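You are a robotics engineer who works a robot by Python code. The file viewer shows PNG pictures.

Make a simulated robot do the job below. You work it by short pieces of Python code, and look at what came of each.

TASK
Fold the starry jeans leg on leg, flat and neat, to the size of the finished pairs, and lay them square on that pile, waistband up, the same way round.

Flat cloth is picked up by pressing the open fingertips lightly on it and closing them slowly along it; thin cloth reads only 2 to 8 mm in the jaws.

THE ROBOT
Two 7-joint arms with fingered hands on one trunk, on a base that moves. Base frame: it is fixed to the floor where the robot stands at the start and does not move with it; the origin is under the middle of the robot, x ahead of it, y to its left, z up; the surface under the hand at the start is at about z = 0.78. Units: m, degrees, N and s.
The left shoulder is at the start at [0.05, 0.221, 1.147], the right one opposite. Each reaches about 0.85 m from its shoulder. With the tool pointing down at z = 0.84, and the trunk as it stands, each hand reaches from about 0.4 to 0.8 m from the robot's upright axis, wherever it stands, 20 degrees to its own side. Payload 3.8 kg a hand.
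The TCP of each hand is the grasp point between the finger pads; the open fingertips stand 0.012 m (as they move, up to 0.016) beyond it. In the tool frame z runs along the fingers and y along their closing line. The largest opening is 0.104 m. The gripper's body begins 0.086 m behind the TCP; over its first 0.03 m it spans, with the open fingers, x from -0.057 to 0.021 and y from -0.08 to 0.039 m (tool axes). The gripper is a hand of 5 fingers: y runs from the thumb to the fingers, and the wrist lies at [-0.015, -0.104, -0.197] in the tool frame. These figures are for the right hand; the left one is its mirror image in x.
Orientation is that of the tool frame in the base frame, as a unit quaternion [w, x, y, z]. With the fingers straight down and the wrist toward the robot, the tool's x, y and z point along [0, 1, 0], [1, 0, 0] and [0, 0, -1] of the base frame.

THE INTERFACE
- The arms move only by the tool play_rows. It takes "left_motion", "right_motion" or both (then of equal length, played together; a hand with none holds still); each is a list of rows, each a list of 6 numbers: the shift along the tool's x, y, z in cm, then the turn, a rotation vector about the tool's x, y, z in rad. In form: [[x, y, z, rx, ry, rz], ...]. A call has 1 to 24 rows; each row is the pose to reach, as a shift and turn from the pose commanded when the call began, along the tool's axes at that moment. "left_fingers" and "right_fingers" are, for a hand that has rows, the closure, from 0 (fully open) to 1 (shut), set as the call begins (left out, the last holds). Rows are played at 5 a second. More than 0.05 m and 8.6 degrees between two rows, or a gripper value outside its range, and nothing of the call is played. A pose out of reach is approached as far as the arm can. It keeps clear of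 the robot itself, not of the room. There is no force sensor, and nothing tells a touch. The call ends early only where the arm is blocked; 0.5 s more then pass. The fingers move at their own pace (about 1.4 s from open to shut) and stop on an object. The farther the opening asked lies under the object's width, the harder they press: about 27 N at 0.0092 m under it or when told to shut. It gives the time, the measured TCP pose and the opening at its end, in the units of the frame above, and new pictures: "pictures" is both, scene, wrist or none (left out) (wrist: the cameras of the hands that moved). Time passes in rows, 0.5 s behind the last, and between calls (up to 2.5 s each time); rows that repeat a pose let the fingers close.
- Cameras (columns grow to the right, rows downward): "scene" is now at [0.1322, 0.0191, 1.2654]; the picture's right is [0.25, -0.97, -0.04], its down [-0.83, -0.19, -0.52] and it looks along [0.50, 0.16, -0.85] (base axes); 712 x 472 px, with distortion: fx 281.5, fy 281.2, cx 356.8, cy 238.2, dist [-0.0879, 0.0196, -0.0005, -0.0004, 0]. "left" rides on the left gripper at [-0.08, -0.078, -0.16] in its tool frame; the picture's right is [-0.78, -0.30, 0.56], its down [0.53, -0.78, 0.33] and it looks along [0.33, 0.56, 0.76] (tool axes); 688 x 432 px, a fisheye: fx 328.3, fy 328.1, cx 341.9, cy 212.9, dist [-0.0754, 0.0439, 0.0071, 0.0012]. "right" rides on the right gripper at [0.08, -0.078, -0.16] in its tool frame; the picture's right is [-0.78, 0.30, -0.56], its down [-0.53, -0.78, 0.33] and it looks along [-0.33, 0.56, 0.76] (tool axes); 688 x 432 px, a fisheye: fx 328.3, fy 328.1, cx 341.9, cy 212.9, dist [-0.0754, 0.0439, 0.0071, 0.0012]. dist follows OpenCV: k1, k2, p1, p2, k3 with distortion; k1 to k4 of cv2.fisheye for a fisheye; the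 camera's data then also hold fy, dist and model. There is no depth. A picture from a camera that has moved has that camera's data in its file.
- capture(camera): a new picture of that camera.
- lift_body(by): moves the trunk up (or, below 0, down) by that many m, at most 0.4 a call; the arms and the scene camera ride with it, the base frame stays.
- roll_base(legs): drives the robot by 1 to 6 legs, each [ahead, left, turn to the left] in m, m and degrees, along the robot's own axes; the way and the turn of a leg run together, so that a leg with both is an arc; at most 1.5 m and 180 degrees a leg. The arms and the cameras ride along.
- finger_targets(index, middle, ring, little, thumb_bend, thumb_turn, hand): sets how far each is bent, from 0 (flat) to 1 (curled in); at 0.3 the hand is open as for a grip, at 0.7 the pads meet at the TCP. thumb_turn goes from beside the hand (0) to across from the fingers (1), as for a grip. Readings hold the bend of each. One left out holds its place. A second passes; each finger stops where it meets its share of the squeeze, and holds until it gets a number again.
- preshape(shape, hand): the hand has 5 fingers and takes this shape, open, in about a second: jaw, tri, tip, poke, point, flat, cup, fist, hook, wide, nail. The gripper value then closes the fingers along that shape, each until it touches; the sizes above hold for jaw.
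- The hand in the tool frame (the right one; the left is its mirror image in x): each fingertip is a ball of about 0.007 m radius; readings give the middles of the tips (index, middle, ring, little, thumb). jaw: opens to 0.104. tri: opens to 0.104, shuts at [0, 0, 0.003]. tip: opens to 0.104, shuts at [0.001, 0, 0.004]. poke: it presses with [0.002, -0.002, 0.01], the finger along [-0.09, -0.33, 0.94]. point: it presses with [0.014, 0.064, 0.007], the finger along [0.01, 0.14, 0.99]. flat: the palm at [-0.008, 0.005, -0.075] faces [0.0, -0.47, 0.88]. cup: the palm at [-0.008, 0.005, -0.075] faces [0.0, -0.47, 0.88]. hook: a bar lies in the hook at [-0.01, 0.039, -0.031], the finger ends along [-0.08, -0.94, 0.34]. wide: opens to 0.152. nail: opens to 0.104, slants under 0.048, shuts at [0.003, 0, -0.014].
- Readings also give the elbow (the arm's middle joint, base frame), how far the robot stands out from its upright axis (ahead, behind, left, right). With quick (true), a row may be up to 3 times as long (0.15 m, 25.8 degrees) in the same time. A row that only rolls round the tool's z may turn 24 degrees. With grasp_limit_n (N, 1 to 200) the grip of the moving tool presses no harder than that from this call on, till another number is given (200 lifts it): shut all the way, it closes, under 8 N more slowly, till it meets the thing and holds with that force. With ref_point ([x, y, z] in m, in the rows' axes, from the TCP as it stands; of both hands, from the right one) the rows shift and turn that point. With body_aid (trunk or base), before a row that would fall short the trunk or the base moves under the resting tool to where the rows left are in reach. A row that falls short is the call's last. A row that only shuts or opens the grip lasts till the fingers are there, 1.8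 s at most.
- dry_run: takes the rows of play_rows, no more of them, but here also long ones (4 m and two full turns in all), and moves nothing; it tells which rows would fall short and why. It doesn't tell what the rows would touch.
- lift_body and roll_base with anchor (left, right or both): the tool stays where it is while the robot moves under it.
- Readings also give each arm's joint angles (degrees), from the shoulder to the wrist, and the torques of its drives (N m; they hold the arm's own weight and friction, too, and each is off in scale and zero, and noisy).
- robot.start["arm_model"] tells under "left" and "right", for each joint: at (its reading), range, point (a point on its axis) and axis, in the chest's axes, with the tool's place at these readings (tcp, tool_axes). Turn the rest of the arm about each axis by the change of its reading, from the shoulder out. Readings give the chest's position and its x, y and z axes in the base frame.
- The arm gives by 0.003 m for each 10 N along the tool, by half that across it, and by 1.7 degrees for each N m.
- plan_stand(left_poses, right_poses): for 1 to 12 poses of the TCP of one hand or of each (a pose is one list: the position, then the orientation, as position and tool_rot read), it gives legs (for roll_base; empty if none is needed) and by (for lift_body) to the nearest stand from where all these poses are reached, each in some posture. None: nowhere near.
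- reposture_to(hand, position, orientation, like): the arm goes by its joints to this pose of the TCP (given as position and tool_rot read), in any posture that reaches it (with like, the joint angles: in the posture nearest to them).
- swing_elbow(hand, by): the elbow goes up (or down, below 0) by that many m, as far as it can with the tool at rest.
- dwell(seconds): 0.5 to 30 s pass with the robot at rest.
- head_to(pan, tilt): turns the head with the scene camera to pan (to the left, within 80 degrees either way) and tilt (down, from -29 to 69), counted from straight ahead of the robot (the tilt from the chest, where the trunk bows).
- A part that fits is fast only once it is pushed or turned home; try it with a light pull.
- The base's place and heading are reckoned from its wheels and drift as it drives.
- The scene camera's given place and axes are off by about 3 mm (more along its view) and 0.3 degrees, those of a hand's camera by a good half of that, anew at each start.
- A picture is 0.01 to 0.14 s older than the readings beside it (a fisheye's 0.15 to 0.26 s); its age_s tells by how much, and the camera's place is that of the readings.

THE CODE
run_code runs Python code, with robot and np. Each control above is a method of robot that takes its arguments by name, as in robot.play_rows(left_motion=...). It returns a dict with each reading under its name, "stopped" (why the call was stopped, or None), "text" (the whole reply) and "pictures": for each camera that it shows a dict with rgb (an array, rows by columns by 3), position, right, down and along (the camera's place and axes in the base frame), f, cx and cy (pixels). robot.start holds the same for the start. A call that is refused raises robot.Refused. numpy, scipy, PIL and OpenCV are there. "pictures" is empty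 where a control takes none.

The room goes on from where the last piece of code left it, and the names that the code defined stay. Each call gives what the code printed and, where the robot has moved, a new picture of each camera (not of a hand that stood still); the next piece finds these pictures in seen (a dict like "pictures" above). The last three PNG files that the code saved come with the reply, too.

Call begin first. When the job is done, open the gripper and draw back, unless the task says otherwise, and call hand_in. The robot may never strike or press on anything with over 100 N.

Request:
begin()

```text
The code runs in /workdir/runs/start0.
clock: 0.0
left_position: [0.5089, 0.3138, 1.083]
left_tool_rot: [0.0, 0.707, 0.707, 0.0]
left_gripper_width: 0.1036
left_shape: jaw
left_bend: [0.3, 0.3, 0.3, 0.3, 0.3, 0.97]
left_fingertips: [[-0.0061, 0.0589, 0.0036], [0.0107, 0.0587, 0.004], [0.0282, 0.0599, 0.0001], [0.0431, 0.0573, -0.0189], [0.0001, -0.0591, 0.0019]]
left_joint angles: [57.0, 54.3, -14.1, 113.2, 57.5, -103.4, 27.5]
left_joint torques: [10.1, 5.71, 5.32, 0.3, -0.37, 1.08, 0.06]
left_elbow: [0.2034, 0.4523, 1.0524]
right_position: [0.4819, -0.1207, 1.1025]
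right_tool_rot: [0.0, 0.707, 0.707, 0.001]
right_gripper_width: 0.1035
right_shape: jaw
right_bend: [0.3, 0.3, 0.3, 0.3, 0.3, 0.97]
right_fingertips: [[0.0058, 0.0579, 0.0038], [-0.0107, 0.0586, 0.0043], [-0.0277, 0.0591, 0.0004], [-0.0428, 0.0567, -0.019], [0.0008, -0.0591, 0.0016]]
right_joint angles: [90.7, 42.9, -54.1, 117.9, -117.0, 105.6, -118.9]
right_joint torques: [11.79, -0.03, 5.49, -1.34, -0.63, -0.34, 0.04]
right_elbow: [0.2808, -0.4016, 1.1319]
trunk travel left (down, up): [-0.225, 0.231]
robot x, y, heading: [-0.0024, 0.004, 0.1]
stands out: [0.584, 0.316, 0.533, 0.477]
chest position: [0.0105, -0.0005, 1.1525]
chest axes: [[0.99, 0.0, -0.1411], [0.0, 1.0, 0.0], [0.1411, 0.0, 0.99]]
head pan, tilt: [14.5, 50.8]
at 0 s; pictures: scene, right, left
```

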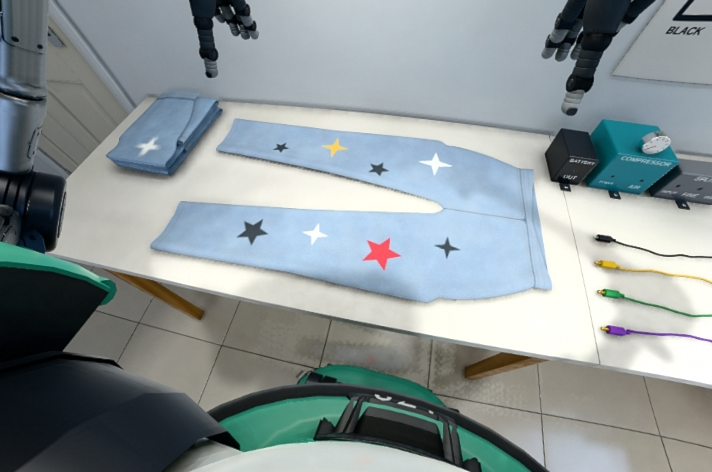

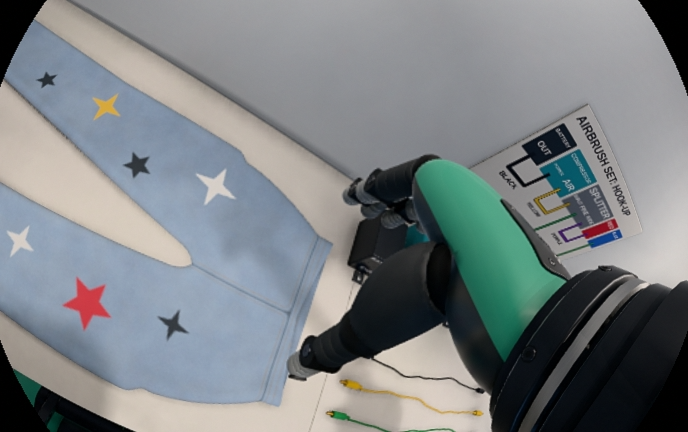

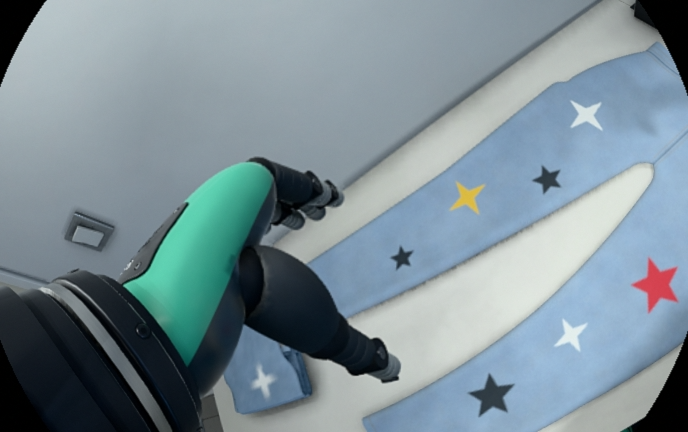

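```python
import numpy as np, cv2, json
from PIL import Image
from scipy.spatial.transform import Rotation as R
print(robot.start.keys())
for k,v in robot.start['pictures'].items():
    print(k, {a:(b if a!='rgb' else b.shape) for a,b in v.items()})
print(robot.start['arm_model'])
print(robot.start['text'])
```

```text
dict_keys(['stopped', 'text', 'clock', 'left_position', 'left_tool_rot', 'left_gripper_width', 'left_shape', 'left_bend', 'left_fingertips', 'left_joint angles', 'left_joint torques', 'left_elbow', 'right_position', 'right_tool_rot', 'right_gripper_width', 'right_shape', 'right_bend', 'right_fingertips', 'right_joint angles', 'right_joint torques', 'right_elbow', 'trunk travel left (down, up)', 'robot x, y, heading', 'stands out', 'chest position', 'chest axes', 'head pan, tilt', 'pictures', 'arm_model'])
scene {'position': array([0.1322, 0.0191, 1.2654]), 'right': array([ 0.2478, -0.9682, -0.0353]), 'down': array([-0.8316, -0.1939, -0.5205]), 'along': array([ 0.4971,  0.1583, -0.8532]), 'f': 281.5, 'cx': 356.8, 'cy': 238.2, 'fy': 281.2, 'dist': array([-0.0879,  0.0196, -0.0005, -0.0004,  0.    ]), 'model': 'radial', 'age_s': 0.045, 'rgb': (472, 712, 3)}
right {'position': array([ 0.404, -0.04 ,  1.264]), 'right': array([ 0.2952, -0.7758,  0.5577]), 'down': array([-0.7761, -0.5351, -0.3336]), 'along': array([ 0.5572, -0.3344, -0.7601]), 'f': 328.3, 'cx': 341.9, 'cy': 212.9, 'fy': 328.1, 'dist': array([-0.0754,  0.0439,  0.0071,  0.0012]), 'model': 'fisheye', 'age_s': 0.173, 'rgb': (432, 688, 3)}
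left {'position': array([0.4311, 0.2318, 1.2427]), 'right': array([-0.295 , -0.7763, -0.5572]), 'down': array([-0.7777,  0.5338, -0.3319]), 'along': array([ 0.5551,  0.3354, -0.7612]), 'f': 328.3, 'cx': 341.9, 'cy': 212.9, 'fy': 328.1, 'dist': array([-0.0754,  0.0439,  0.0071,  0.0012]), 'model': 'fisheye', 'age_s': 0.163, 'rgb': (432, 688, 3)}
{'left': {'at': [56.95, 54.25, -14.05, 113.19, 57.46, -103.36, 27.55], 'range': [[-66.0, 170.0], [-23.0, 147.0], [-147.0, 147.0], [2.0, 144.0], [-164.0, 164.0], [-115.0, 115.0], [-172.0, 172.0]], 'point': [[0.0397, 0.152, 0.0002], [0.0397, 0.221, 0.0002], [0.0826, 0.2922, -0.0277], [0.2032, 0.4539, -0.0719], [0.2713, 0.427, 0.0089], [0.3706, 0.3267, 0.1816], [0.4096, 0.3267, 0.1428]], 'axis': [[0.0, -1.0, 0.0], [0.5451, 0.0, 0.8384], [-0.4898, -0.8116, 0.3184], [0.5277, -0.5667, -0.6328], [-0.4451, 0.45, -0.7742], [-0.3261, -0.8866, -0.3279], [-0.7085, -0.0003, 0.7057]], 'slides': [False, False, False, False, False, False, False], 'tcp': [0.5018, 0.3118, 0.0011], 'tool_axes': [[-0.0002, 1.0, 0.0002], [0.99, 0.0002, 0.1412], [0.1412, 0.0003, -0.99]]}, 'right': {'at': [90.66, 42.92, -54.06, 117.91, -117.03, 105.61, -118.95], 'range': [[-66.0, 170.0], [-23.0, 147.0], [-147.0, 147.0], [2.0, 144.0], [-164.0, 164.0], [-115.0, 115.0], [-172.0, 172.0]], 'point': [[0.0397, -0.1521, 0.0002], [0.0397, -0.2212, 0.0002], [0.1038, -0.2808, 0.001], [0.2696, -0.4025, 0.0203], [0.3108, -0.3236, 0.0833], [0.3416, -0.1356, 0.1993], [0.3806, -0.1356, 0.1605]], 'axis': [[0.0, -1.0, 0.0], [0.0117, 0.0, -0.9999], [0.7323, -0.6809, 0.0085], [-0.4091, -0.4298, 0.8049], [0.1383, 0.8427, 0.5203], [-0.6176, 0.484, -0.6199], [0.7085, 0.0001, -0.7057]], 'slides': [False, False, False, False, False, False, False], 'tcp': [0.4729, -0.1206, 0.0188], 'tool_axes':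 [[-0.0001, 1.0, 0.0001], [0.99, 0.0, 0.1411], [0.1411, 0.0001, -0.99]]}}
clock: 0.0
left_position: [0.5089, 0.3138, 1.083]
left_tool_rot: [0.0, 0.707, 0.707, 0.0]
left_gripper_width: 0.1036
left_shape: jaw
left_bend: [0.3, 0.3, 0.3, 0.3, 0.3, 0.97]
left_fingertips: [[-0.0061, 0.0589, 0.0036], [0.0107, 0.0587, 0.004], [0.0282, 0.0599, 0.0001], [0.0431, 0.0573, -0.0189], [0.0001, -0.0591, 0.0019]]
left_joint angles: [57.0, 54.3, -14.1, 113.2, 57.5, -103.4, 27.5]
left_joint torques: [10.1, 5.71, 5.32, 0.3, -0.37, 1.08, 0.06]
left_elbow: [0.2034, 0.4523, 1.0524]
right_position: [0.4819, -0.1207, 1.1025]
right_tool_rot: [0.0, 0.707, 0.707, 0.001]
right_gripper_width: 0.1035
right_shape: jaw
right_bend: [0.3, 0.3, 0.3, 0.3, 0.3, 0.97]
right_fingertips: [[0.0058, 0.0579, 0.0038], [-0.0107, 0.0586, 0.0043], [-0.0277, 0.0591, 0.0004], [-0.0428, 0.0567, -0.019], [0.0008, -0.0591, 0.0016]]
right_joint angles: [90.7, 42.9, -54.1, 117.9, -117.0, 105.6, -118.9]
right_joint torques: [11.79, -0.03, 5.49, -1.34, -0.63, -0.34, 0.04]
right_elbow: [0.2808, -0.4016, 1.1319]
trunk travel left (down, up): [-0.225, 0.231]
robot x, y, heading: [-0.0024, 0.004, 0.1]
stands out: [0.584, 0.316, 0.533, 0.477]
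chest position: [0.0105, -0.0005, 1.1525]
chest axes: [[0.99, 0.0, -0.1411], [0.0, 1.0, 0.0], [0.1411, 0.0, 0.99]]
head pan, tilt: [14.5, 50.8]
at 0 s; pictures: none, as the robot has not moved
```

```python
def proj(cam,P):
    P=np.asarray(P,float); d=P-cam['position']
    X=d@cam['right'];Y=d@cam['down'];Z=d@cam['along']
    k=cam['dist']
    if cam['model']=='fisheye':
        r=np.hypot(X,Y); th=np.arctan2(r,Z)
        thd=th*(1+k[0]*th**2+k[1]*th**4+k[2]*th**6+k[3]*th**8)
        s=thd/np.maximum(r,1e-9); x=X*s;y=Y*s
        bad=th>1.4
    else:
        x=X/Z;y=Y/Z; r2=x*x+y*y
        rad=1+k[0]*r2+k[1]*r2**2+k[4]*r2**3
        x,y=x*rad+2*k[2]*x*y+k[3]*(r2+2*x*x), y*rad+k[2]*(r2+2*y*y)+2*k[3]*x*y
        bad=(Z<=0.01)|(r2>4)
    u=cam['f']*x+cam['cx'];v=cam['fy']*y+cam['cy']
    u=np.where(bad,-1000,u);v=np.where(bad,-1000,v)
    return np.stack([u,v],-1)
def ray(cam,uv):
    K=np.array([[cam['f'],0,cam['cx']],[0,cam['fy'],cam['cy']],[0,0,1.]])
    p=np.array(uv,float).reshape(-1,1,2)
    if cam['model']=='fisheye': n=cv2.fisheye.undistortPoints(p,K,np.array(cam['dist'],float))
    else: n=cv2.undistortPointsIter(p,K,np.array(cam['dist'],float),None,None,(3,100,1e-9))
    n=n.reshape(-1,2)
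    d=n[:,:1]*cam['right']+n[:,1:]*cam['down']+cam['along']
    return d/np.linalg.norm(d,axis=1,keepdims=True)
def bp(cam,uv,z=0.78):
    d=ray(cam,uv); t=(z-cam['position'][2])/d[:,2]
    return cam['position']+d*t[:,None]
def tri(obs):
    A=np.zeros((3,3));b=np.zeros(3);ds=[]
    for cam,uv in obs:
        d=ray(cam,uv)[0];M=np.eye(3)-np.outer(d,d);A+=M;b+=M@cam['position'];ds.append((M,cam['position']))
    p=np.linalg.solve(A,b)
    return p,[float(np.linalg.norm(M@(p-c))) for M,c in ds]
def top(cam,z=0.78,xr=(0.2,0.85),yr=(-0.4,0.85),res=0.001,grid=0.05,fn=None):
    xs=np.arange(xr[1],xr[0],-res);ys=np.arange(yr[1],yr[0],-res)
    Y,X=np.meshgrid(ys,xs)
    uv=proj(cam,np.stack([X,Y,np.full_like(X,z)],-1)).astype(np.float32)
    im=cv2.remap(cam['rgb'],uv[...,0],uv[...,1],cv2.INTER_CUBIC)
    if grid:
        ov=im.copy()
        for g in np.arange(np.ceil(xr[0]/grid)*grid,xr[1]+1e-6,grid):
            r=int(round((xr[1]-g)/res));cv2.line(ov,(0,r),(im.shape[1],r),(255,0,0),1)
        for g in np.arange(np.ceil(yr[0]/grid)*grid,yr[1]+1e-6,grid):
            c=int(round((yr[1]-g)/res));cv2.line(ov,(c,0),(c,im.shape[0]),(255,0,0),1)
        im=cv2.addWeighted(im,0.78,ov,0.22,0)
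        for g in np.arange(np.ceil(xr[0]/grid)*grid,xr[1]+1e-6,grid):
            r=int(round((xr[1]-g)/res));cv2.putText(im,'%.2f'%g,(2,r-2),0,0.4,(200,0,0),1)
        for g in np.arange(np.ceil(yr[0]/grid)*grid,yr[1]+1e-6,grid):
            c=int(round((yr[1]-g)/res));cv2.putText(im,'%.2f'%g,(c+2,12),0,0.4,(200,0,0),1)
    if fn: Image.fromarray(im).save(fn)
    return im
def crop(cam,box,s=4,fn='crop.png'):
    x0,y0,x1,y1=box
    im=cv2.resize(cam['rgb'][y0:y1,x0:x1],None,fx=s,fy=s,interpolation=cv2.INTER_CUBIC)
    Image.fromarray(im).save(fn);return im
S0=robot.start['pictures']
top(S0['scene'],fn='t_scene.png');
crop(S0['scene'],(80,70,260,200),6,'pile.png')
for nm,o in dict(red=[(382,253),(87,301),(657,285)],white=[(435,163),(214,187),(586,115)],yel=[(335,148),(106,106),(467,197)],w2=[(315,234),(19,241),(571,334)]).items():
    print(nm,tri(list(zip([S0['scene'],S0['right'],S0['left']],o))))
```

```text
red (array([0.38794875, 0.05429704, 0.78870745]), [0.0022348058964078324, 0.002083076821930593, 0.00291762160501575])
white (array([ 0.6506793 , -0.02165392,  0.78985087]), [0.0021144047259376245, 0.0018371804682505571, 0.0019105899438520391])
yel (array([0.65712997, 0.22795547, 0.78540897]), [0.0005482864534961676, 0.0012251607870334808, 0.0017481626332034946])
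w2 (array([0.39902179, 0.19171275, 0.78952498]), [0.0007961355870943746, 0.0009156692513081051, 0.0008979260726371469])
at 0 s; pictures: t_scene.png, pile.png
```

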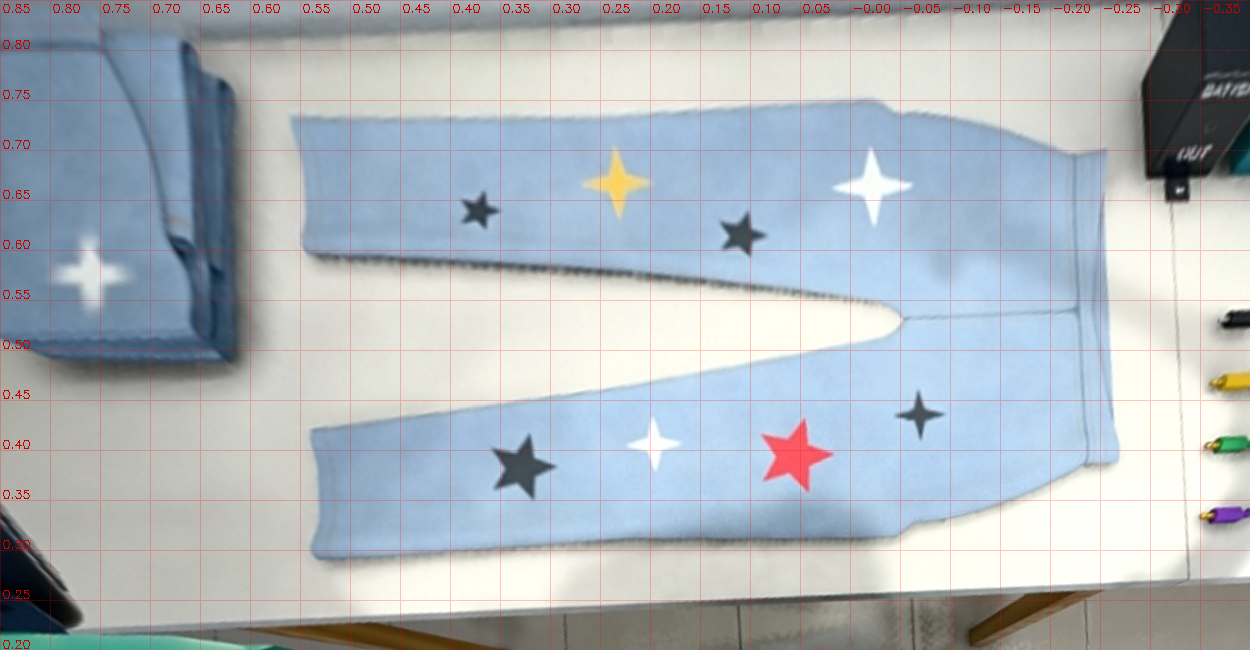

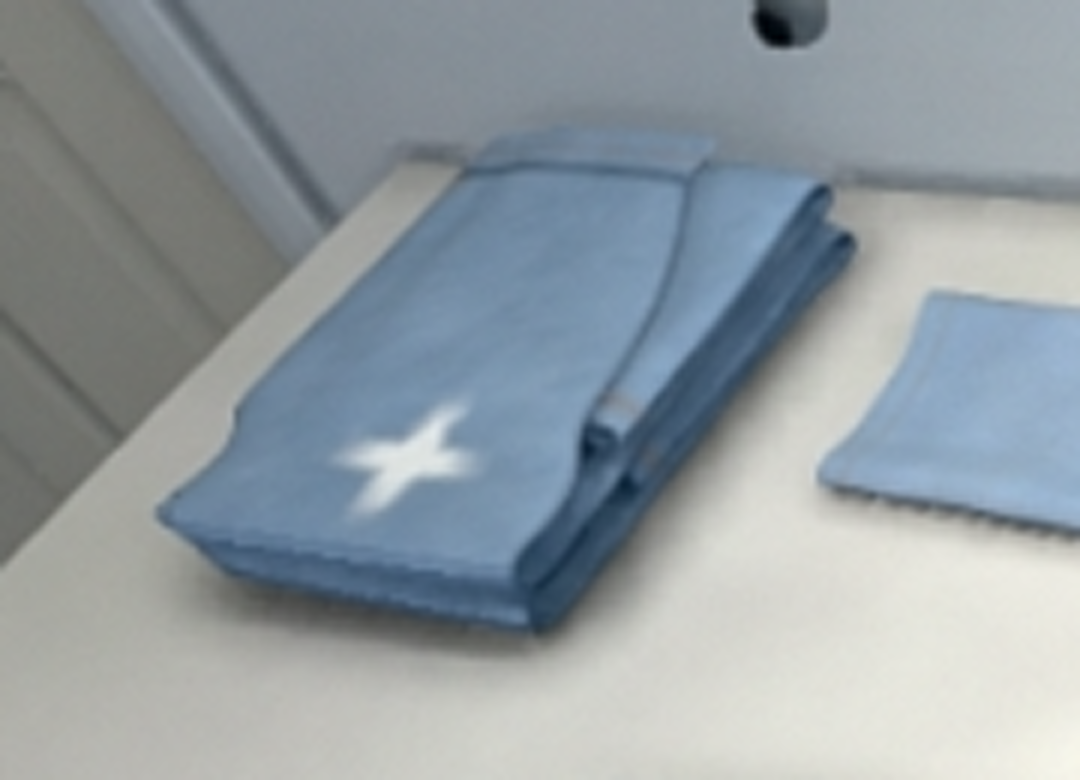

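```python
def q2R(q): return R.from_quat([q[1],q[2],q[3],q[0]])
def R2q(r):
    q=r.as_quat(); return [q[3],q[0],q[1],q[2]]
LAST=dict(robot.start)
CMD={}
def sync(r=None,hands=('left','right')):
    r=r or LAST
    for h in hands: CMD[h]=(np.array(r[h+'_position'],float),q2R(r[h+'_tool_rot']))
sync()
def upd(r):
    LAST.update(r); return r
def show(r=None,hands=('left','right')):
    r=r or LAST
    print('t',r['clock'],'stopped',r['stopped'])
    for h in hands:
        print(' ',h,r[h+'_position'],r[h+'_tool_rot'],'w',r[h+'_gripper_width'],'err mm',np.round((np.array(r[h+'_position'])-CMD[h][0])*1000,1),'j',r[h+'_joint angles'],'elbow',r[h+'_elbow'])
DOWN=R.from_matrix(np.array([[0,1,0],[1,0,0],[0,0,-1.]]).T)
def ori(yaw=0,pitch=0,roll=0):
    # yaw about base z; pitch>0 : fingers point forward(away from wrist); roll about the forward axis
    return R.from_euler('z',yaw,degrees=True)*R.from_euler('x',roll,degrees=True)*R.from_euler('y',-pitch,degrees=True)*DOWN
def rows_of(h,poses):
    p0,R0=CMD[h]
    return [list(R0.inv().apply(np.array(p)-p0)*100)+list((R0.inv()*r).as_rotvec()) for p,r in poses]
def interp(a,b,n):
    rv=(a[1].inv()*b[1]).as_rotvec()
    return [(np.array(a[0])+(np.array(b[0])-np.array(a[0]))*t, a[1]*R.from_rotvec(rv*t)) for t in np.arange(1,n+1)/n]
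def play(L=None,Rr=None,lf=None,rf=None,pictures='none',**kw):
    n=len(L or Rr); i=0
    while i<n:
        a={}
        if L: a['left_motion']=rows_of('left',L[i:i+24])
        if Rr: a['right_motion']=rows_of('right',Rr[i:i+24])
        if i==0:
            if lf is not None: a['left_fingers']=lf
            if rf is not None: a['right_fingers']=rf
        r=upd(robot.play_rows(pictures=pictures,**a,**kw))
        if L: CMD['left']=L[i:i+24][-1]
        if Rr: CMD['right']=Rr[i:i+24][-1]
        if r['stopped']:
            print('STOPPED',r['stopped']); print(r['text'][:600]); sync(r,[h for h,x in (('left',L),('right',Rr)) if x]); return r
        i+=24
    return r
def tgt(h,t):
    if t is None: return None
    if isinstance(t,tuple): return (np.array(t[0],float) if t[0] is not None else CMD[h][0], t[1] if t[1] is not None else CMD[h][1])
    return (np.array(t,float),CMD[h][1])
def plan(left=None,right=None,step=0.03,ang=7,nmin=1):
    T={'left':tgt('left',left),'right':tgt('right',right)}
    n=nmin
    for h,t in T.items():
        if t: n=max(n,int(np.ceil(np.linalg.norm(t[0]-CMD[h][0])/step)),int(np.ceil(np.degrees((CMD[h][1].inv()*t[1]).magnitude())/ang)))
    return [interp(CMD[h],T[h],n) if T[h] else None for h in('left','right')]
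def move(left=None,right=None,step=0.03,ang=7,nmin=1,**kw):
    L,Rr=plan(left,right,step,ang,nmin)
    return play(L,Rr,**kw)
def dry(L=None,Rr=None):
    a={}
    if L: a['left_motion']=rows_of('left',L)
    if Rr: a['right_motion']=rows_of('right',Rr)
    r=robot.dry_run(**a); return r['text']
def cap(c):
    r=robot.capture(camera=c); return r['pictures'][c]
r=upd(robot.head_to(pan=45,tilt=35)); S1=r['pictures']['scene']
print(dry(*plan(left=([0.5,0.62,1.05],ori(0)))))
```

```text
every row is in reach
left fingertips at the last pose, as now bent (base frame): [[0.557, 0.612, 1.047], [0.558, 0.629, 1.046], [0.559, 0.646, 1.05], [0.556, 0.661, 1.069], [0.44, 0.618, 1.048]]
at 1 s; pictures: scene
```

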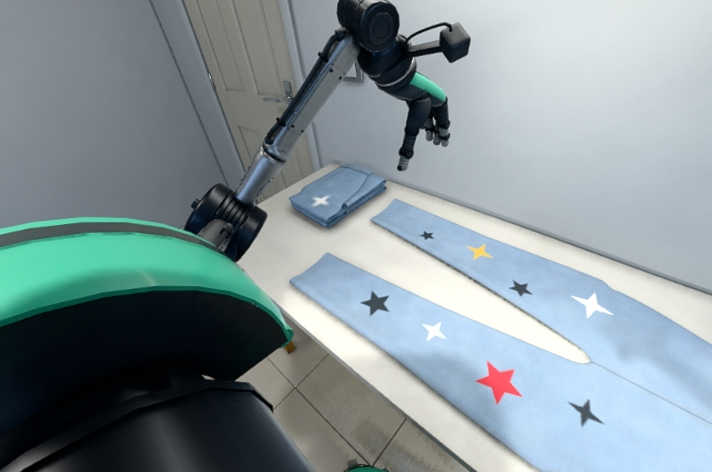

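```python
print(bp(S0['scene'],[(200,317),(468,377)],0.0))
print(bp(S0['scene'],[(365,366),(310,378),(440,400)],0.25))
print(bp(S0['scene'],[(200,290),(599,367),(700,384),(549,134),(230,101),(150,95),(65,180)],0.78))
for p,o in [([0.52,0.72,1.0],ori(0)),([0.5,0.75,1.0],ori(30)),([0.6,0.6,1.05],ori(60,-10))]:
    print(dry(*plan(left=(p,o))))
```

```text
[[ 0.2778536   0.8674856   0.        ]
 [ 0.32528869 -0.35741961  0.        ]]
[[ 0.2428042   0.0558776   0.25      ]
 [ 0.16062496  0.22385319  0.25      ]
 [ 0.19817098 -0.2010278   0.25      ]]
[[ 0.23482075  0.37168681  0.78      ]
 [ 0.26605706 -0.33669748  0.78      ]
 [ 0.27476456 -0.49245255  0.78      ]
 [ 0.8501852  -0.31308032  0.78      ]
 [ 0.81141494  0.61928257  0.78      ]
 [ 0.80641785  0.93240948  0.78      ]
 [ 0.41402695  0.92014714  0.78      ]]
left hand would fall short: row 14 (row 14: the arm is stretched; short by 0.01 m and 0.0 degrees; no clear posture reaches the last pose from here; it does with the base 0.1 m ahead and 0.0 to the left; it does with the tool turned by [30.0, 0.0, 0.0] degrees about the base axes; with body_aid the robot looks for a place from which the rows are in reach)
left fingertips at the last pose, as now bent (base frame): [[0.577, 0.712, 0.997], [0.578, 0.729, 0.996], [0.579, 0.746, 1.0], [0.576, 0.761, 1.019], [0.46, 0.718, 0.998]]
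every row is in reach
left fingertips at the last pose, as now bent (base frame): [[0.552, 0.772, 0.997], [0.545, 0.787, 0.996], [0.537, 0.802, 1.0], [0.527, 0.814, 1.019], [0.448, 0.719, 0.998]]
every row is in reach
left fingertips at the last pose, as now bent (base frame): [[0.633, 0.644, 1.037], [0.618, 0.653, 1.035], [0.604, 0.663, 1.039], [0.592, 0.671, 1.058], [0.57, 0.547, 1.058]]
at 1 s; pictures: scene
```

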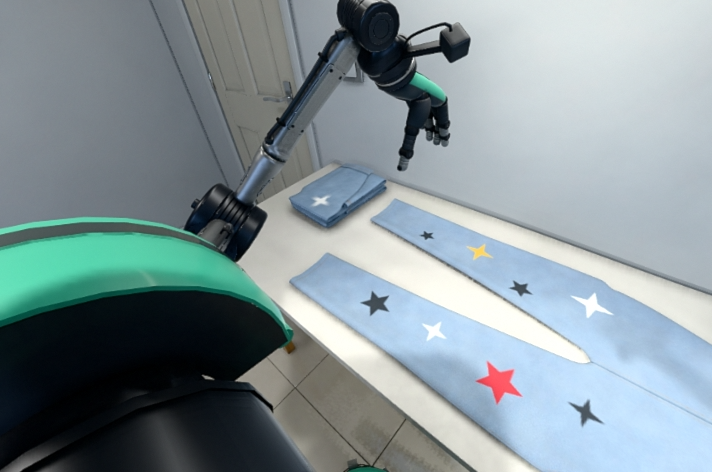

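```python
r=move(left=([0.54,0.70,0.98],ori(60,0)),pictures='none'); show(hands=['left'])
P1=cap('left'); Image.fromarray(cv2.resize(P1['rgb'],None,fx=2,fy=2,interpolation=cv2.INTER_CUBIC)).save('p1.png')
```

```text
t 4.7 stopped None
  left [0.5401, 0.6991, 0.9807] [0.0, 0.258, 0.966, -0.002] w 0.1036 err mm [ 0.1 -0.9  0.7] j [63.4, 57.9, -14.4, 53.4, 25.9, -80.3, 32.7] elbow [0.2019, 0.4633, 1.0795]
at 5 s; pictures: scene, left, p1.png
```

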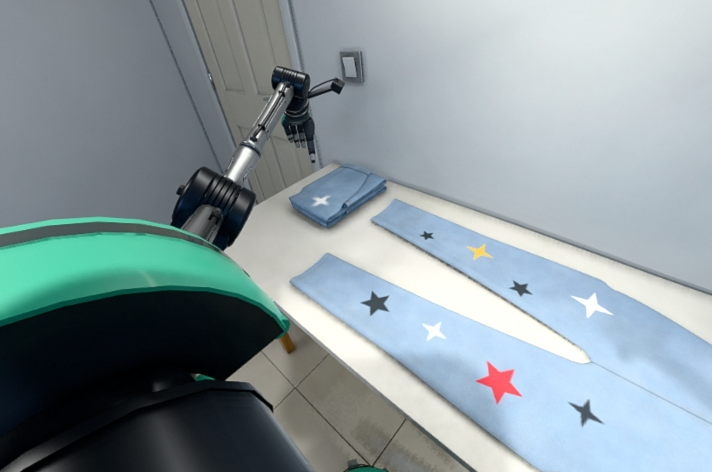

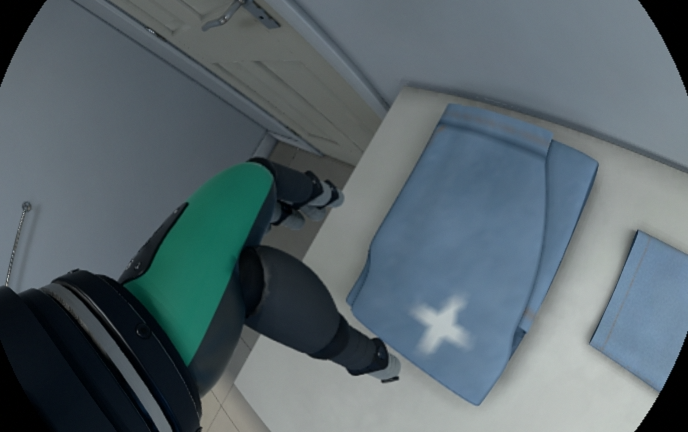

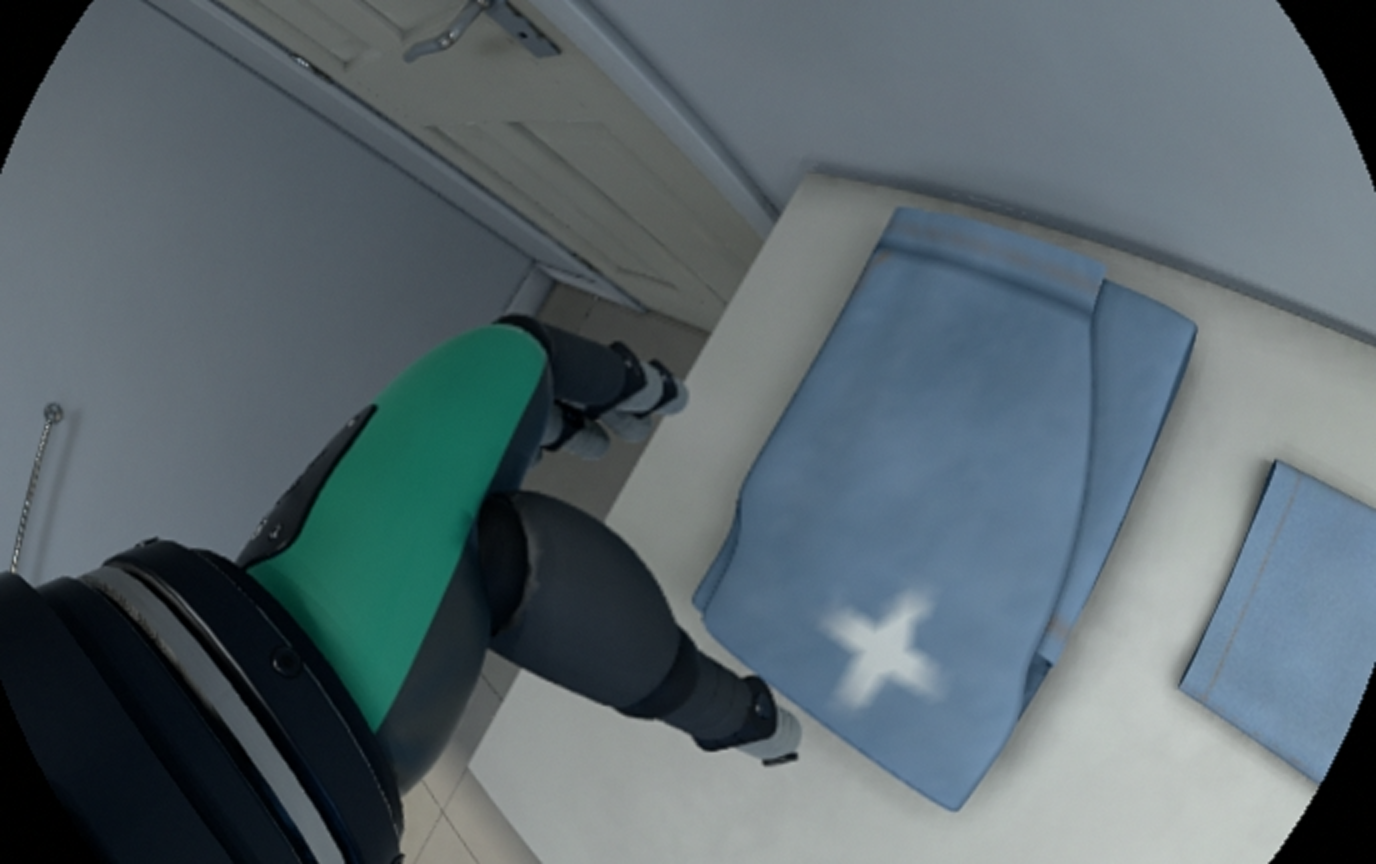

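```python
def c6(x,y): return (80+x/6-0.42,70+y/6-0.42)
for nm,a,b in [('star',c6(415,460),(441,325)),('wbR',c6(712,137),(552,132)),('farR',c6(828,185),(597,162)),('nearR',c6(518,575),(478,404)),('nearL',c6(160,513),(352,310)),('wbL',c6(500,133),(449,104)),('hemFar',c6(930,293),(638,230)),('hemNear',c6(820,478),(590,343)),('tablecorner',c6(403,152),(405,87))]:
    p,e=tri([(S0['scene'],a),(P1,b)]);print(nm,np.round(p,4),np.round(e,4))
g=dict(P1);g['rgb']=np.clip(P1['rgb']*1.5,0,255).astype(np.uint8)
top(g,z=0.825,xr=(0.4,0.85),yr=(0.5,0.95),res=0.0005,fn='t_pile.png');
```

```text
star [0.526  0.6734 0.8343] [0.0004 0.0004]
wbR [0.7503 0.6631 0.8424] [0.0003 0.0003]
farR [0.7493 0.6074 0.822 ] [0.0006 0.0006]
nearR [0.4824 0.595  0.8242] [0.0006 0.0006]
nearL [0.4789 0.7702 0.8329] [0.0029 0.0029]
wbL [0.7485 0.7962 0.8354] [0.0021 0.0021]
hemFar [0.7092 0.5382 0.7986] [0.0006 0.0006]
hemNear [0.5873 0.5313 0.7917] [0.0008 0.0008]
tablecorner [0.7766 0.9052 0.801 ] [0.0005 0.0005]
at 5 s; pictures: t_pile.png
```

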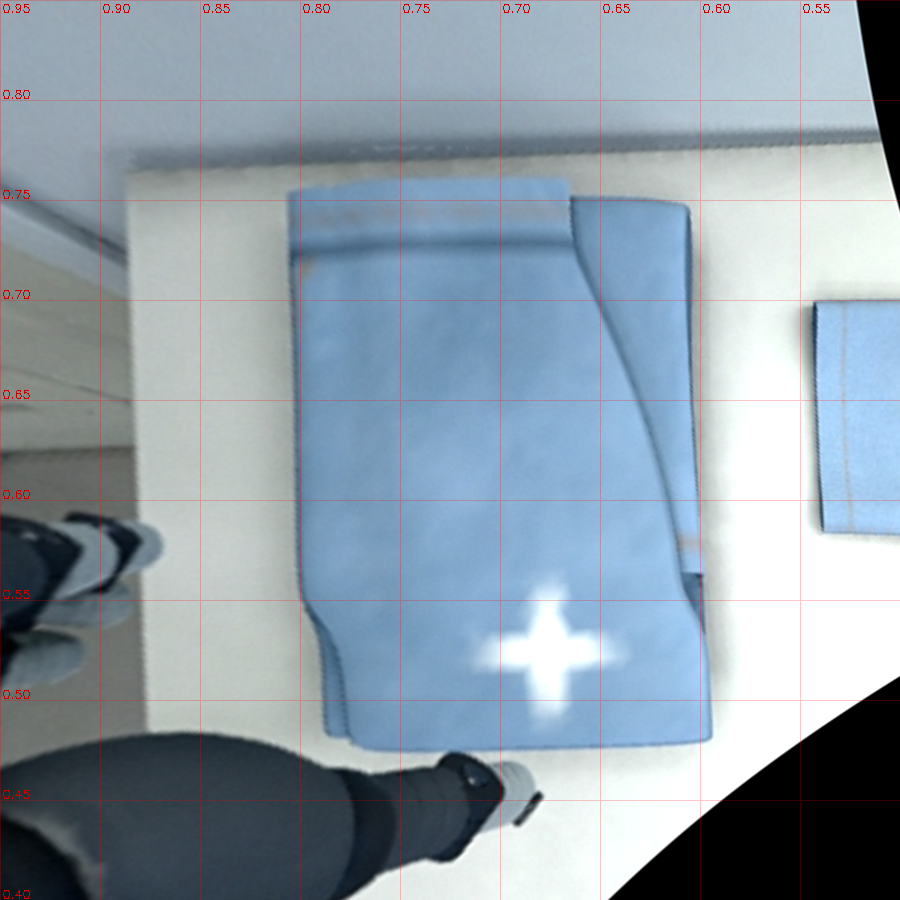

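```python
r=move(left=([0.45,0.42,1.05],ori(0,0)),right=([0.45,-0.42,1.05],ori(0,0))); show()
r=upd(robot.head_to(pan=0,tilt=55))
r=upd(robot.roll_base(legs=[[0.0,0.14,0]])); sync(); show()
print(r['robot x, y, heading'],r['chest position'],r['stands out'])
S2=r['pictures']['scene']
top(S2,z=0.786,yr=(-0.4,0.85),fn='t_scene.png');
```

```text
t 7.5 stopped None
  left [0.4471, 0.4178, 1.0498] [-0.002, 0.707, 0.707, 0.0] w 0.1036 err mm [-2.9 -2.2 -0.2] j [16.6, 66.1, 24.4, 116.9, 68.5, -94.2, 15.3] elbow [0.0917, 0.4945, 1.0419]
  right [0.451, -0.419, 1.0539] [0.0, 0.707, 0.707, 0.001] w 0.1035 err mm [1.  1.  3.9] j [75.5, 99.2, -51.2, 116.3, -91.8, 68.1, -159.5] elbow [0.0343, -0.5121, 1.1749]
t 10.6 stopped None
  left [0.4482, 0.5588, 1.0523] [-0.003, 0.707, 0.707, 0.0] w 0.1036 err mm [0. 0. 0.] j [16.8, 66.2, 24.3, 116.8, 68.6, -94.2, 15.4] elbow [0.0925, 0.6383, 1.0437]
  right [0.4515, -0.2782, 1.0512] [-0.001, 0.707, 0.707, 0.001] w 0.1035 err mm [0. 0. 0.] j [75.5, 99.1, -51.2, 116.3, -91.9, 68.1, -159.4] elbow [0.0383, -0.3704, 1.1736]
[0.0022, 0.1452, -0.2] [0.012, 0.1385, 1.1521] [0.527, 0.316, 0.562, 0.58]
at 11 s; pictures: scene, right, left, t_scene.png
```

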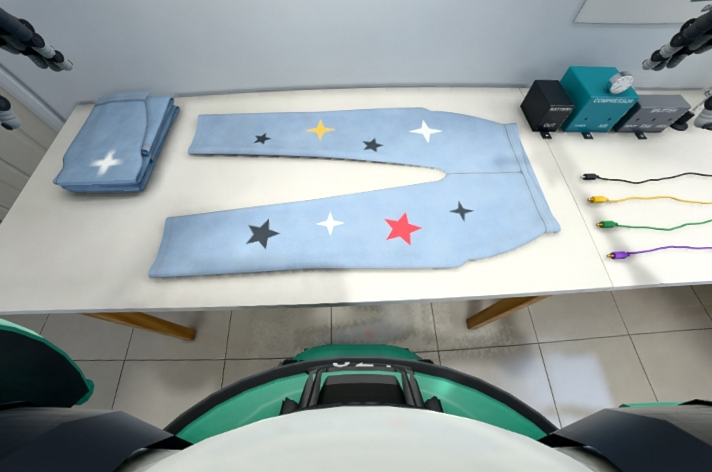

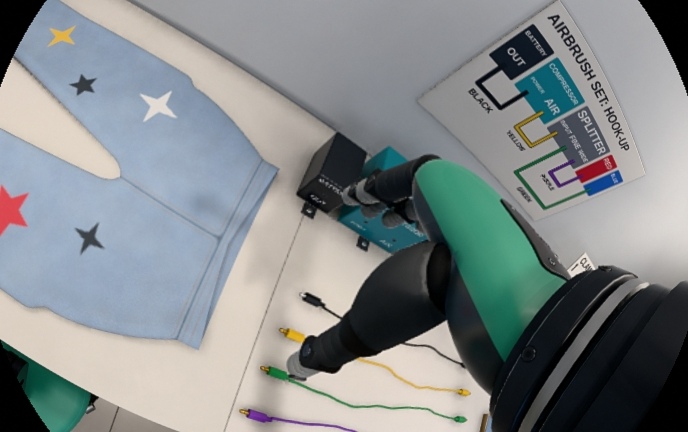

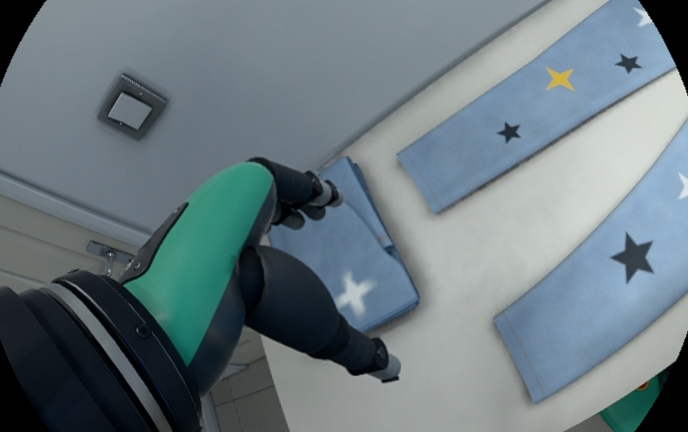

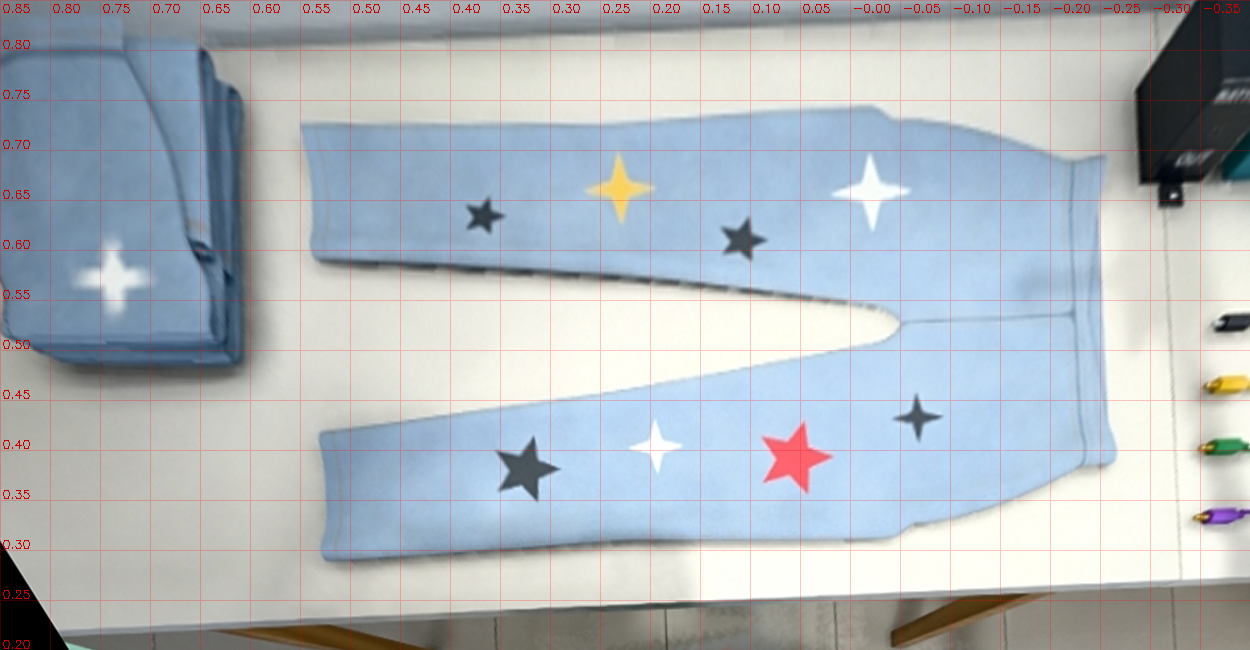

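```python
AM=robot.start['arm_model']
def chest(r=None):
    r=r or LAST
    return np.array(r['chest position']),np.array(r['chest axes']).T
def fk(h,q,ch=None,full=False):
    m=AM[h]; cp,cR=ch or chest()
    Rm=np.eye(3);t=np.zeros(3);pts=[]
    for i in range(7):
        a=np.array(m['axis'][i]);a=a/np.linalg.norm(a);p=np.array(m['point'][i])
        pts.append(cp+cR@(Rm@p+t))
        Ri=R.from_rotvec(a*np.radians(q[i]-m['at'][i])).as_matrix()
        t=Rm@(p-Ri@p)+t;Rm=Rm@Ri
    pos=cp+cR@(Rm@np.array(m['tcp'])+t); M=cR@Rm@np.array(m['tool_axes']).T
    return (pos,M,pts) if full else (pos,M)
from scipy.optimize import least_squares
def ik(h,p,rot,q0=None,ch=None,w=0.0005,marg=3):
    q0=np.array(q0 if q0 is not None else LAST[h+'_joint angles'],float)
    rg=np.array(AM[h]['range']);lo=rg[:,0]+marg;hi=rg[:,1]-marg
    Rt=rot.as_matrix()
    def f(q):
        pos,M=fk(h,q,ch)
        return np.r_[(pos-p)*10,R.from_matrix(Rt.T@M).as_rotvec()*2,(q-q0)*w*0.1]
    s=least_squares(f,np.clip(q0,lo+1e-3,hi-1e-3),bounds=(lo,hi),x_scale=30,max_nfev=60)
    e=f(s.x); return s.x,np.linalg.norm(e[:3])/10,np.degrees(np.linalg.norm(e[3:6])/2)
for h in('left','right'):
    print(fk(h,LAST[h+'_joint angles'])[0],LAST[h+'_position'])
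r=move(left=([0.37,0.62,0.86],ori(0,0))); show()
```

```text
[0.44873809 0.55724241 1.05298515] [0.4482, 0.5588, 1.0523]
[ 0.45114565 -0.27944795  1.05358594] [0.4515, -0.2782, 1.0512]
t 12.7 stopped None
  left [0.3706, 0.6205, 0.856] [0.001, 0.706, 0.708, 0.0] w 0.1036 err mm [ 0.6  0.5 -4. ] j [-15.3, 33.6, 44.4, 121.0, 54.5, -80.9, -12.4] elbow [-0.0224, 0.5391, 0.9247]
  right [0.4508, -0.2761, 1.0531] [-0.001, 0.707, 0.707, 0.0] w 0.1035 err mm [-0.7  2.1  1.9] j [75.5, 99.2, -51.2, 116.3, -91.9, 68.1, -159.4] elbow [0.0383, -0.3704, 1.1736]
at 13 s; pictures: scene, left
```

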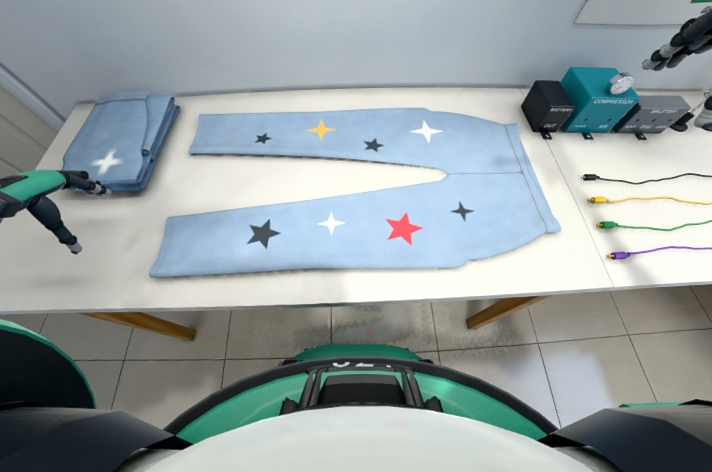

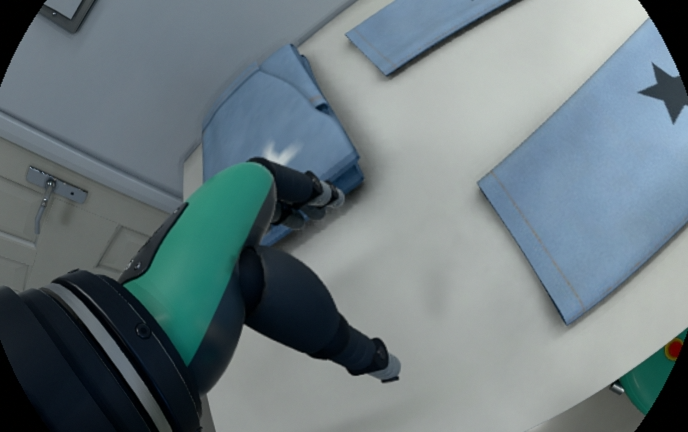

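```python
def tipsw(h,r=None):
    r=r or LAST
    return np.array(r[h+'_position'])+q2R(r[h+'_tool_rot']).apply(np.array(r[h+'_fingertips']))
def st(h):
    r=LAST
    print(h,'cmd',np.round(CMD[h][0],4),'pos',r[h+'_position'],'w',r[h+'_gripper_width'],'bend',r[h+'_bend'],'tipz',np.round(tipsw(h)[:,2],4),'tq',r[h+'_joint torques'])
r=upd(robot.dwell(seconds=0.5)); st('left')
for z in [0.82,0.805,0.801,0.798,0.795,0.792,0.789]:
    r=move(left=[0.37,0.62,z],step=0.01,nmin=2); st('left')
    if r['left_position'][2]-z>0.0035 and z<0.81: break
```

```text
left cmd [0.37 0.62 0.86] pos [0.3706, 0.6204, 0.8561] w 0.1036 bend [0.3, 0.3, 0.3, 0.3, 0.3, 0.97] tipz [0.8525 0.8521 0.856  0.875  0.8542] tq [3.29, 11.37, 4.37, 3.45, 0.09, 1.1, 0.06]
left cmd [0.37 0.62 0.82] pos [0.37, 0.6214, 0.8165] w 0.1036 bend [0.3, 0.3, 0.3, 0.3, 0.3, 0.97] tipz [0.8129 0.8125 0.8164 0.8354 0.8146] tq [2.55, 9.56, 4.29, 3.84, 0.06, 1.26, 0.07]
left cmd [0.37  0.62  0.805] pos [0.3719, 0.6225, 0.8031] w 0.1036 bend [0.3, 0.3, 0.3, 0.3, 0.3, 0.97] tipz [0.7995 0.7991 0.803  0.822  0.8012] tq [3.41, 10.64, 4.29, 3.78, 0.06, 1.15, 0.09]
left cmd [0.37  0.62  0.801] pos [0.3711, 0.6227, 0.7978] w 0.1036 bend [0.3, 0.3, 0.3, 0.3, 0.3, 0.97] tipz [0.7942 0.7938 0.7977 0.8167 0.7959] tq [2.92, 9.42, 4.26, 3.77, 0.1, 1.21, 0.05]
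left cmd [0.37  0.62  0.798] pos [0.3716, 0.6217, 0.7967] w 0.1036 bend [0.3, 0.3, 0.3, 0.3, 0.3, 0.97] tipz [0.7931 0.7927 0.7966 0.8156 0.7948] tq [3.03, 9.61, 4.0, 3.66, 0.1, 1.24, 0.05]
left cmd [0.37  0.62  0.795] pos [0.3713, 0.6218, 0.7927] w 0.1036 bend [0.3, 0.3, 0.3, 0.3, 0.3, 0.97] tipz [0.7891 0.7887 0.7926 0.8116 0.7908] tq [2.68, 9.56, 4.2, 3.75, 0.11, 1.24, 0.05]
left cmd [0.37  0.62  0.792] pos [0.3711, 0.6214, 0.7917] w 0.1039 bend [0.3, 0.3, 0.3, 0.3, 0.3, 0.97] tipz [0.7884 0.7881 0.792  0.811  0.7895] tq [1.96, 8.8, 3.68, 3.38, 0.01, 0.67, 0.05]
left cmd [0.37  0.62  0.789] pos [0.371, 0.6214, 0.7912] w 0.104 bend [0.3, 0.3, 0.3, 0.3, 0.3, 0.97] tipz [0.7883 0.788  0.7919 0.8109 0.7885] tq [0.91, 7.58, 2.65, 2.51, -0.02, 0.2, 0.0]
at 19 s; pictures: scene, left
```

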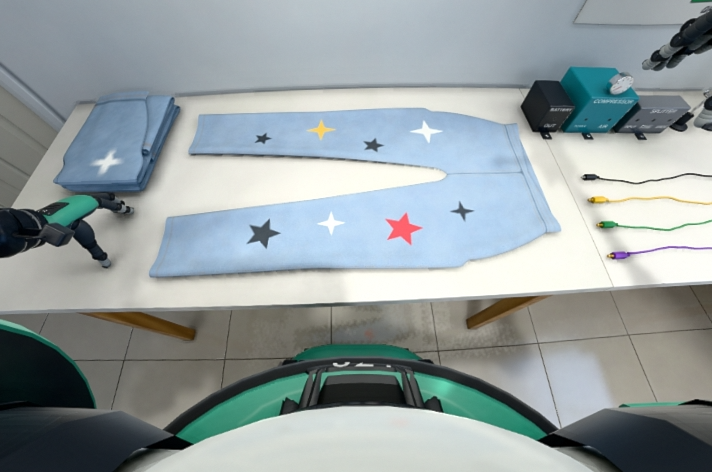

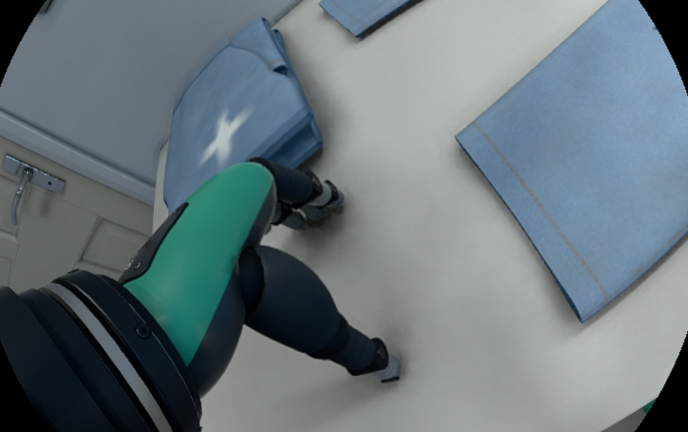

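```python
ZT=0.781
H1=seen['left']; crop(H1,(430,90,688,340),4,'hem.png')
r=move(left=[0.37,0.62,0.85],step=0.02); 
FT={}
for c in [0.0,0.2,0.4,0.5,0.6,0.7,0.8,0.9,1.0]:
    r=move(left=CMD['left'][0],lf=c,nmin=2); FT[c]=np.array(r['left_fingertips']); print(c,r['left_gripper_width'],r['left_bend'],r['left_fingertips'])
r=move(left=CMD['left'][0],lf=0.0,nmin=5)
```

```text
0.0 0.1031 [0.3, 0.3, 0.3, 0.3, 0.3, 0.97] [[-0.0061, 0.0589, 0.0036], [0.0107, 0.0587, 0.004], [0.0282, 0.0599, 0.0001], [0.0431, 0.0573, -0.0189], [0.0001, -0.0591, 0.0019]]
0.2 0.0857 [0.38, 0.38, 0.38, 0.38, 0.37, 0.98] [[-0.0065, 0.0491, 0.0045], [0.0109, 0.0482, 0.0047], [0.0274, 0.0502, 0.0005], [0.0432, 0.0491, -0.0149], [0.0, -0.0502, 0.0037]]
0.4 0.0621 [0.46, 0.46, 0.46, 0.46, 0.46, 0.99] [[-0.0063, 0.0381, 0.0035], [0.0117, 0.0377, 0.0044], [0.0265, 0.0392, -0.0001], [0.0423, 0.041, -0.0123], [-0.0003, -0.0394, 0.0032]]
0.5 0.0508 [0.5, 0.5, 0.5, 0.5, 0.52, 1.0] [[-0.0056, 0.0335, 0.0037], [0.0112, 0.033, 0.0042], [0.0264, 0.0345, -0.0003], [0.0423, 0.0359, -0.0126], [-0.0001, -0.0329, 0.0024]]
0.6 0.0418 [0.55, 0.54, 0.54, 0.54, 0.54, 1.0] [[-0.0059, 0.0286, 0.0035], [0.0114, 0.028, 0.0041], [0.0273, 0.0292, -0.0007], [0.0417, 0.0305, -0.0131], [0.0, -0.0284, 0.0032]]
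0.7 0.0315 [0.58, 0.58, 0.58, 0.58, 0.58, 1.0] [[-0.0062, 0.0232, 0.0039], [0.0105, 0.0223, 0.0039], [0.0277, 0.0245, -0.0003], [0.0414, 0.025, -0.0127], [-0.0002, -0.0234, 0.0034]]
0.8 0.0217 [0.63, 0.62, 0.62, 0.62, 0.61, 1.0] [[-0.0063, 0.017, 0.0038], [0.0114, 0.0176, 0.003], [0.0272, 0.0183, 0.0003], [0.0423, 0.0204, -0.0123], [-0.0006, -0.0183, 0.003]]
0.9 0.0103 [0.66, 0.66, 0.66, 0.66, 0.66, 1.0] [[-0.0051, 0.0119, 0.0048], [0.0114, 0.0118, 0.0041], [0.0264, 0.0127, -0.0002], [0.0422, 0.0149, -0.0124], [-0.0003, -0.0138, 0.0027]]
1.0 0.0001 [0.7, 0.71, 0.71, 0.71, 0.7, 1.0] [[-0.0079, 0.0049, 0.0036], [0.0107, 0.0042, 0.004], [0.0265, 0.0041, 0.0], [0.042, 0.0058, -0.0122], [0.0018, 0.002, 0.0006]]
at 37 s; pictures: scene, left, hem.png
```

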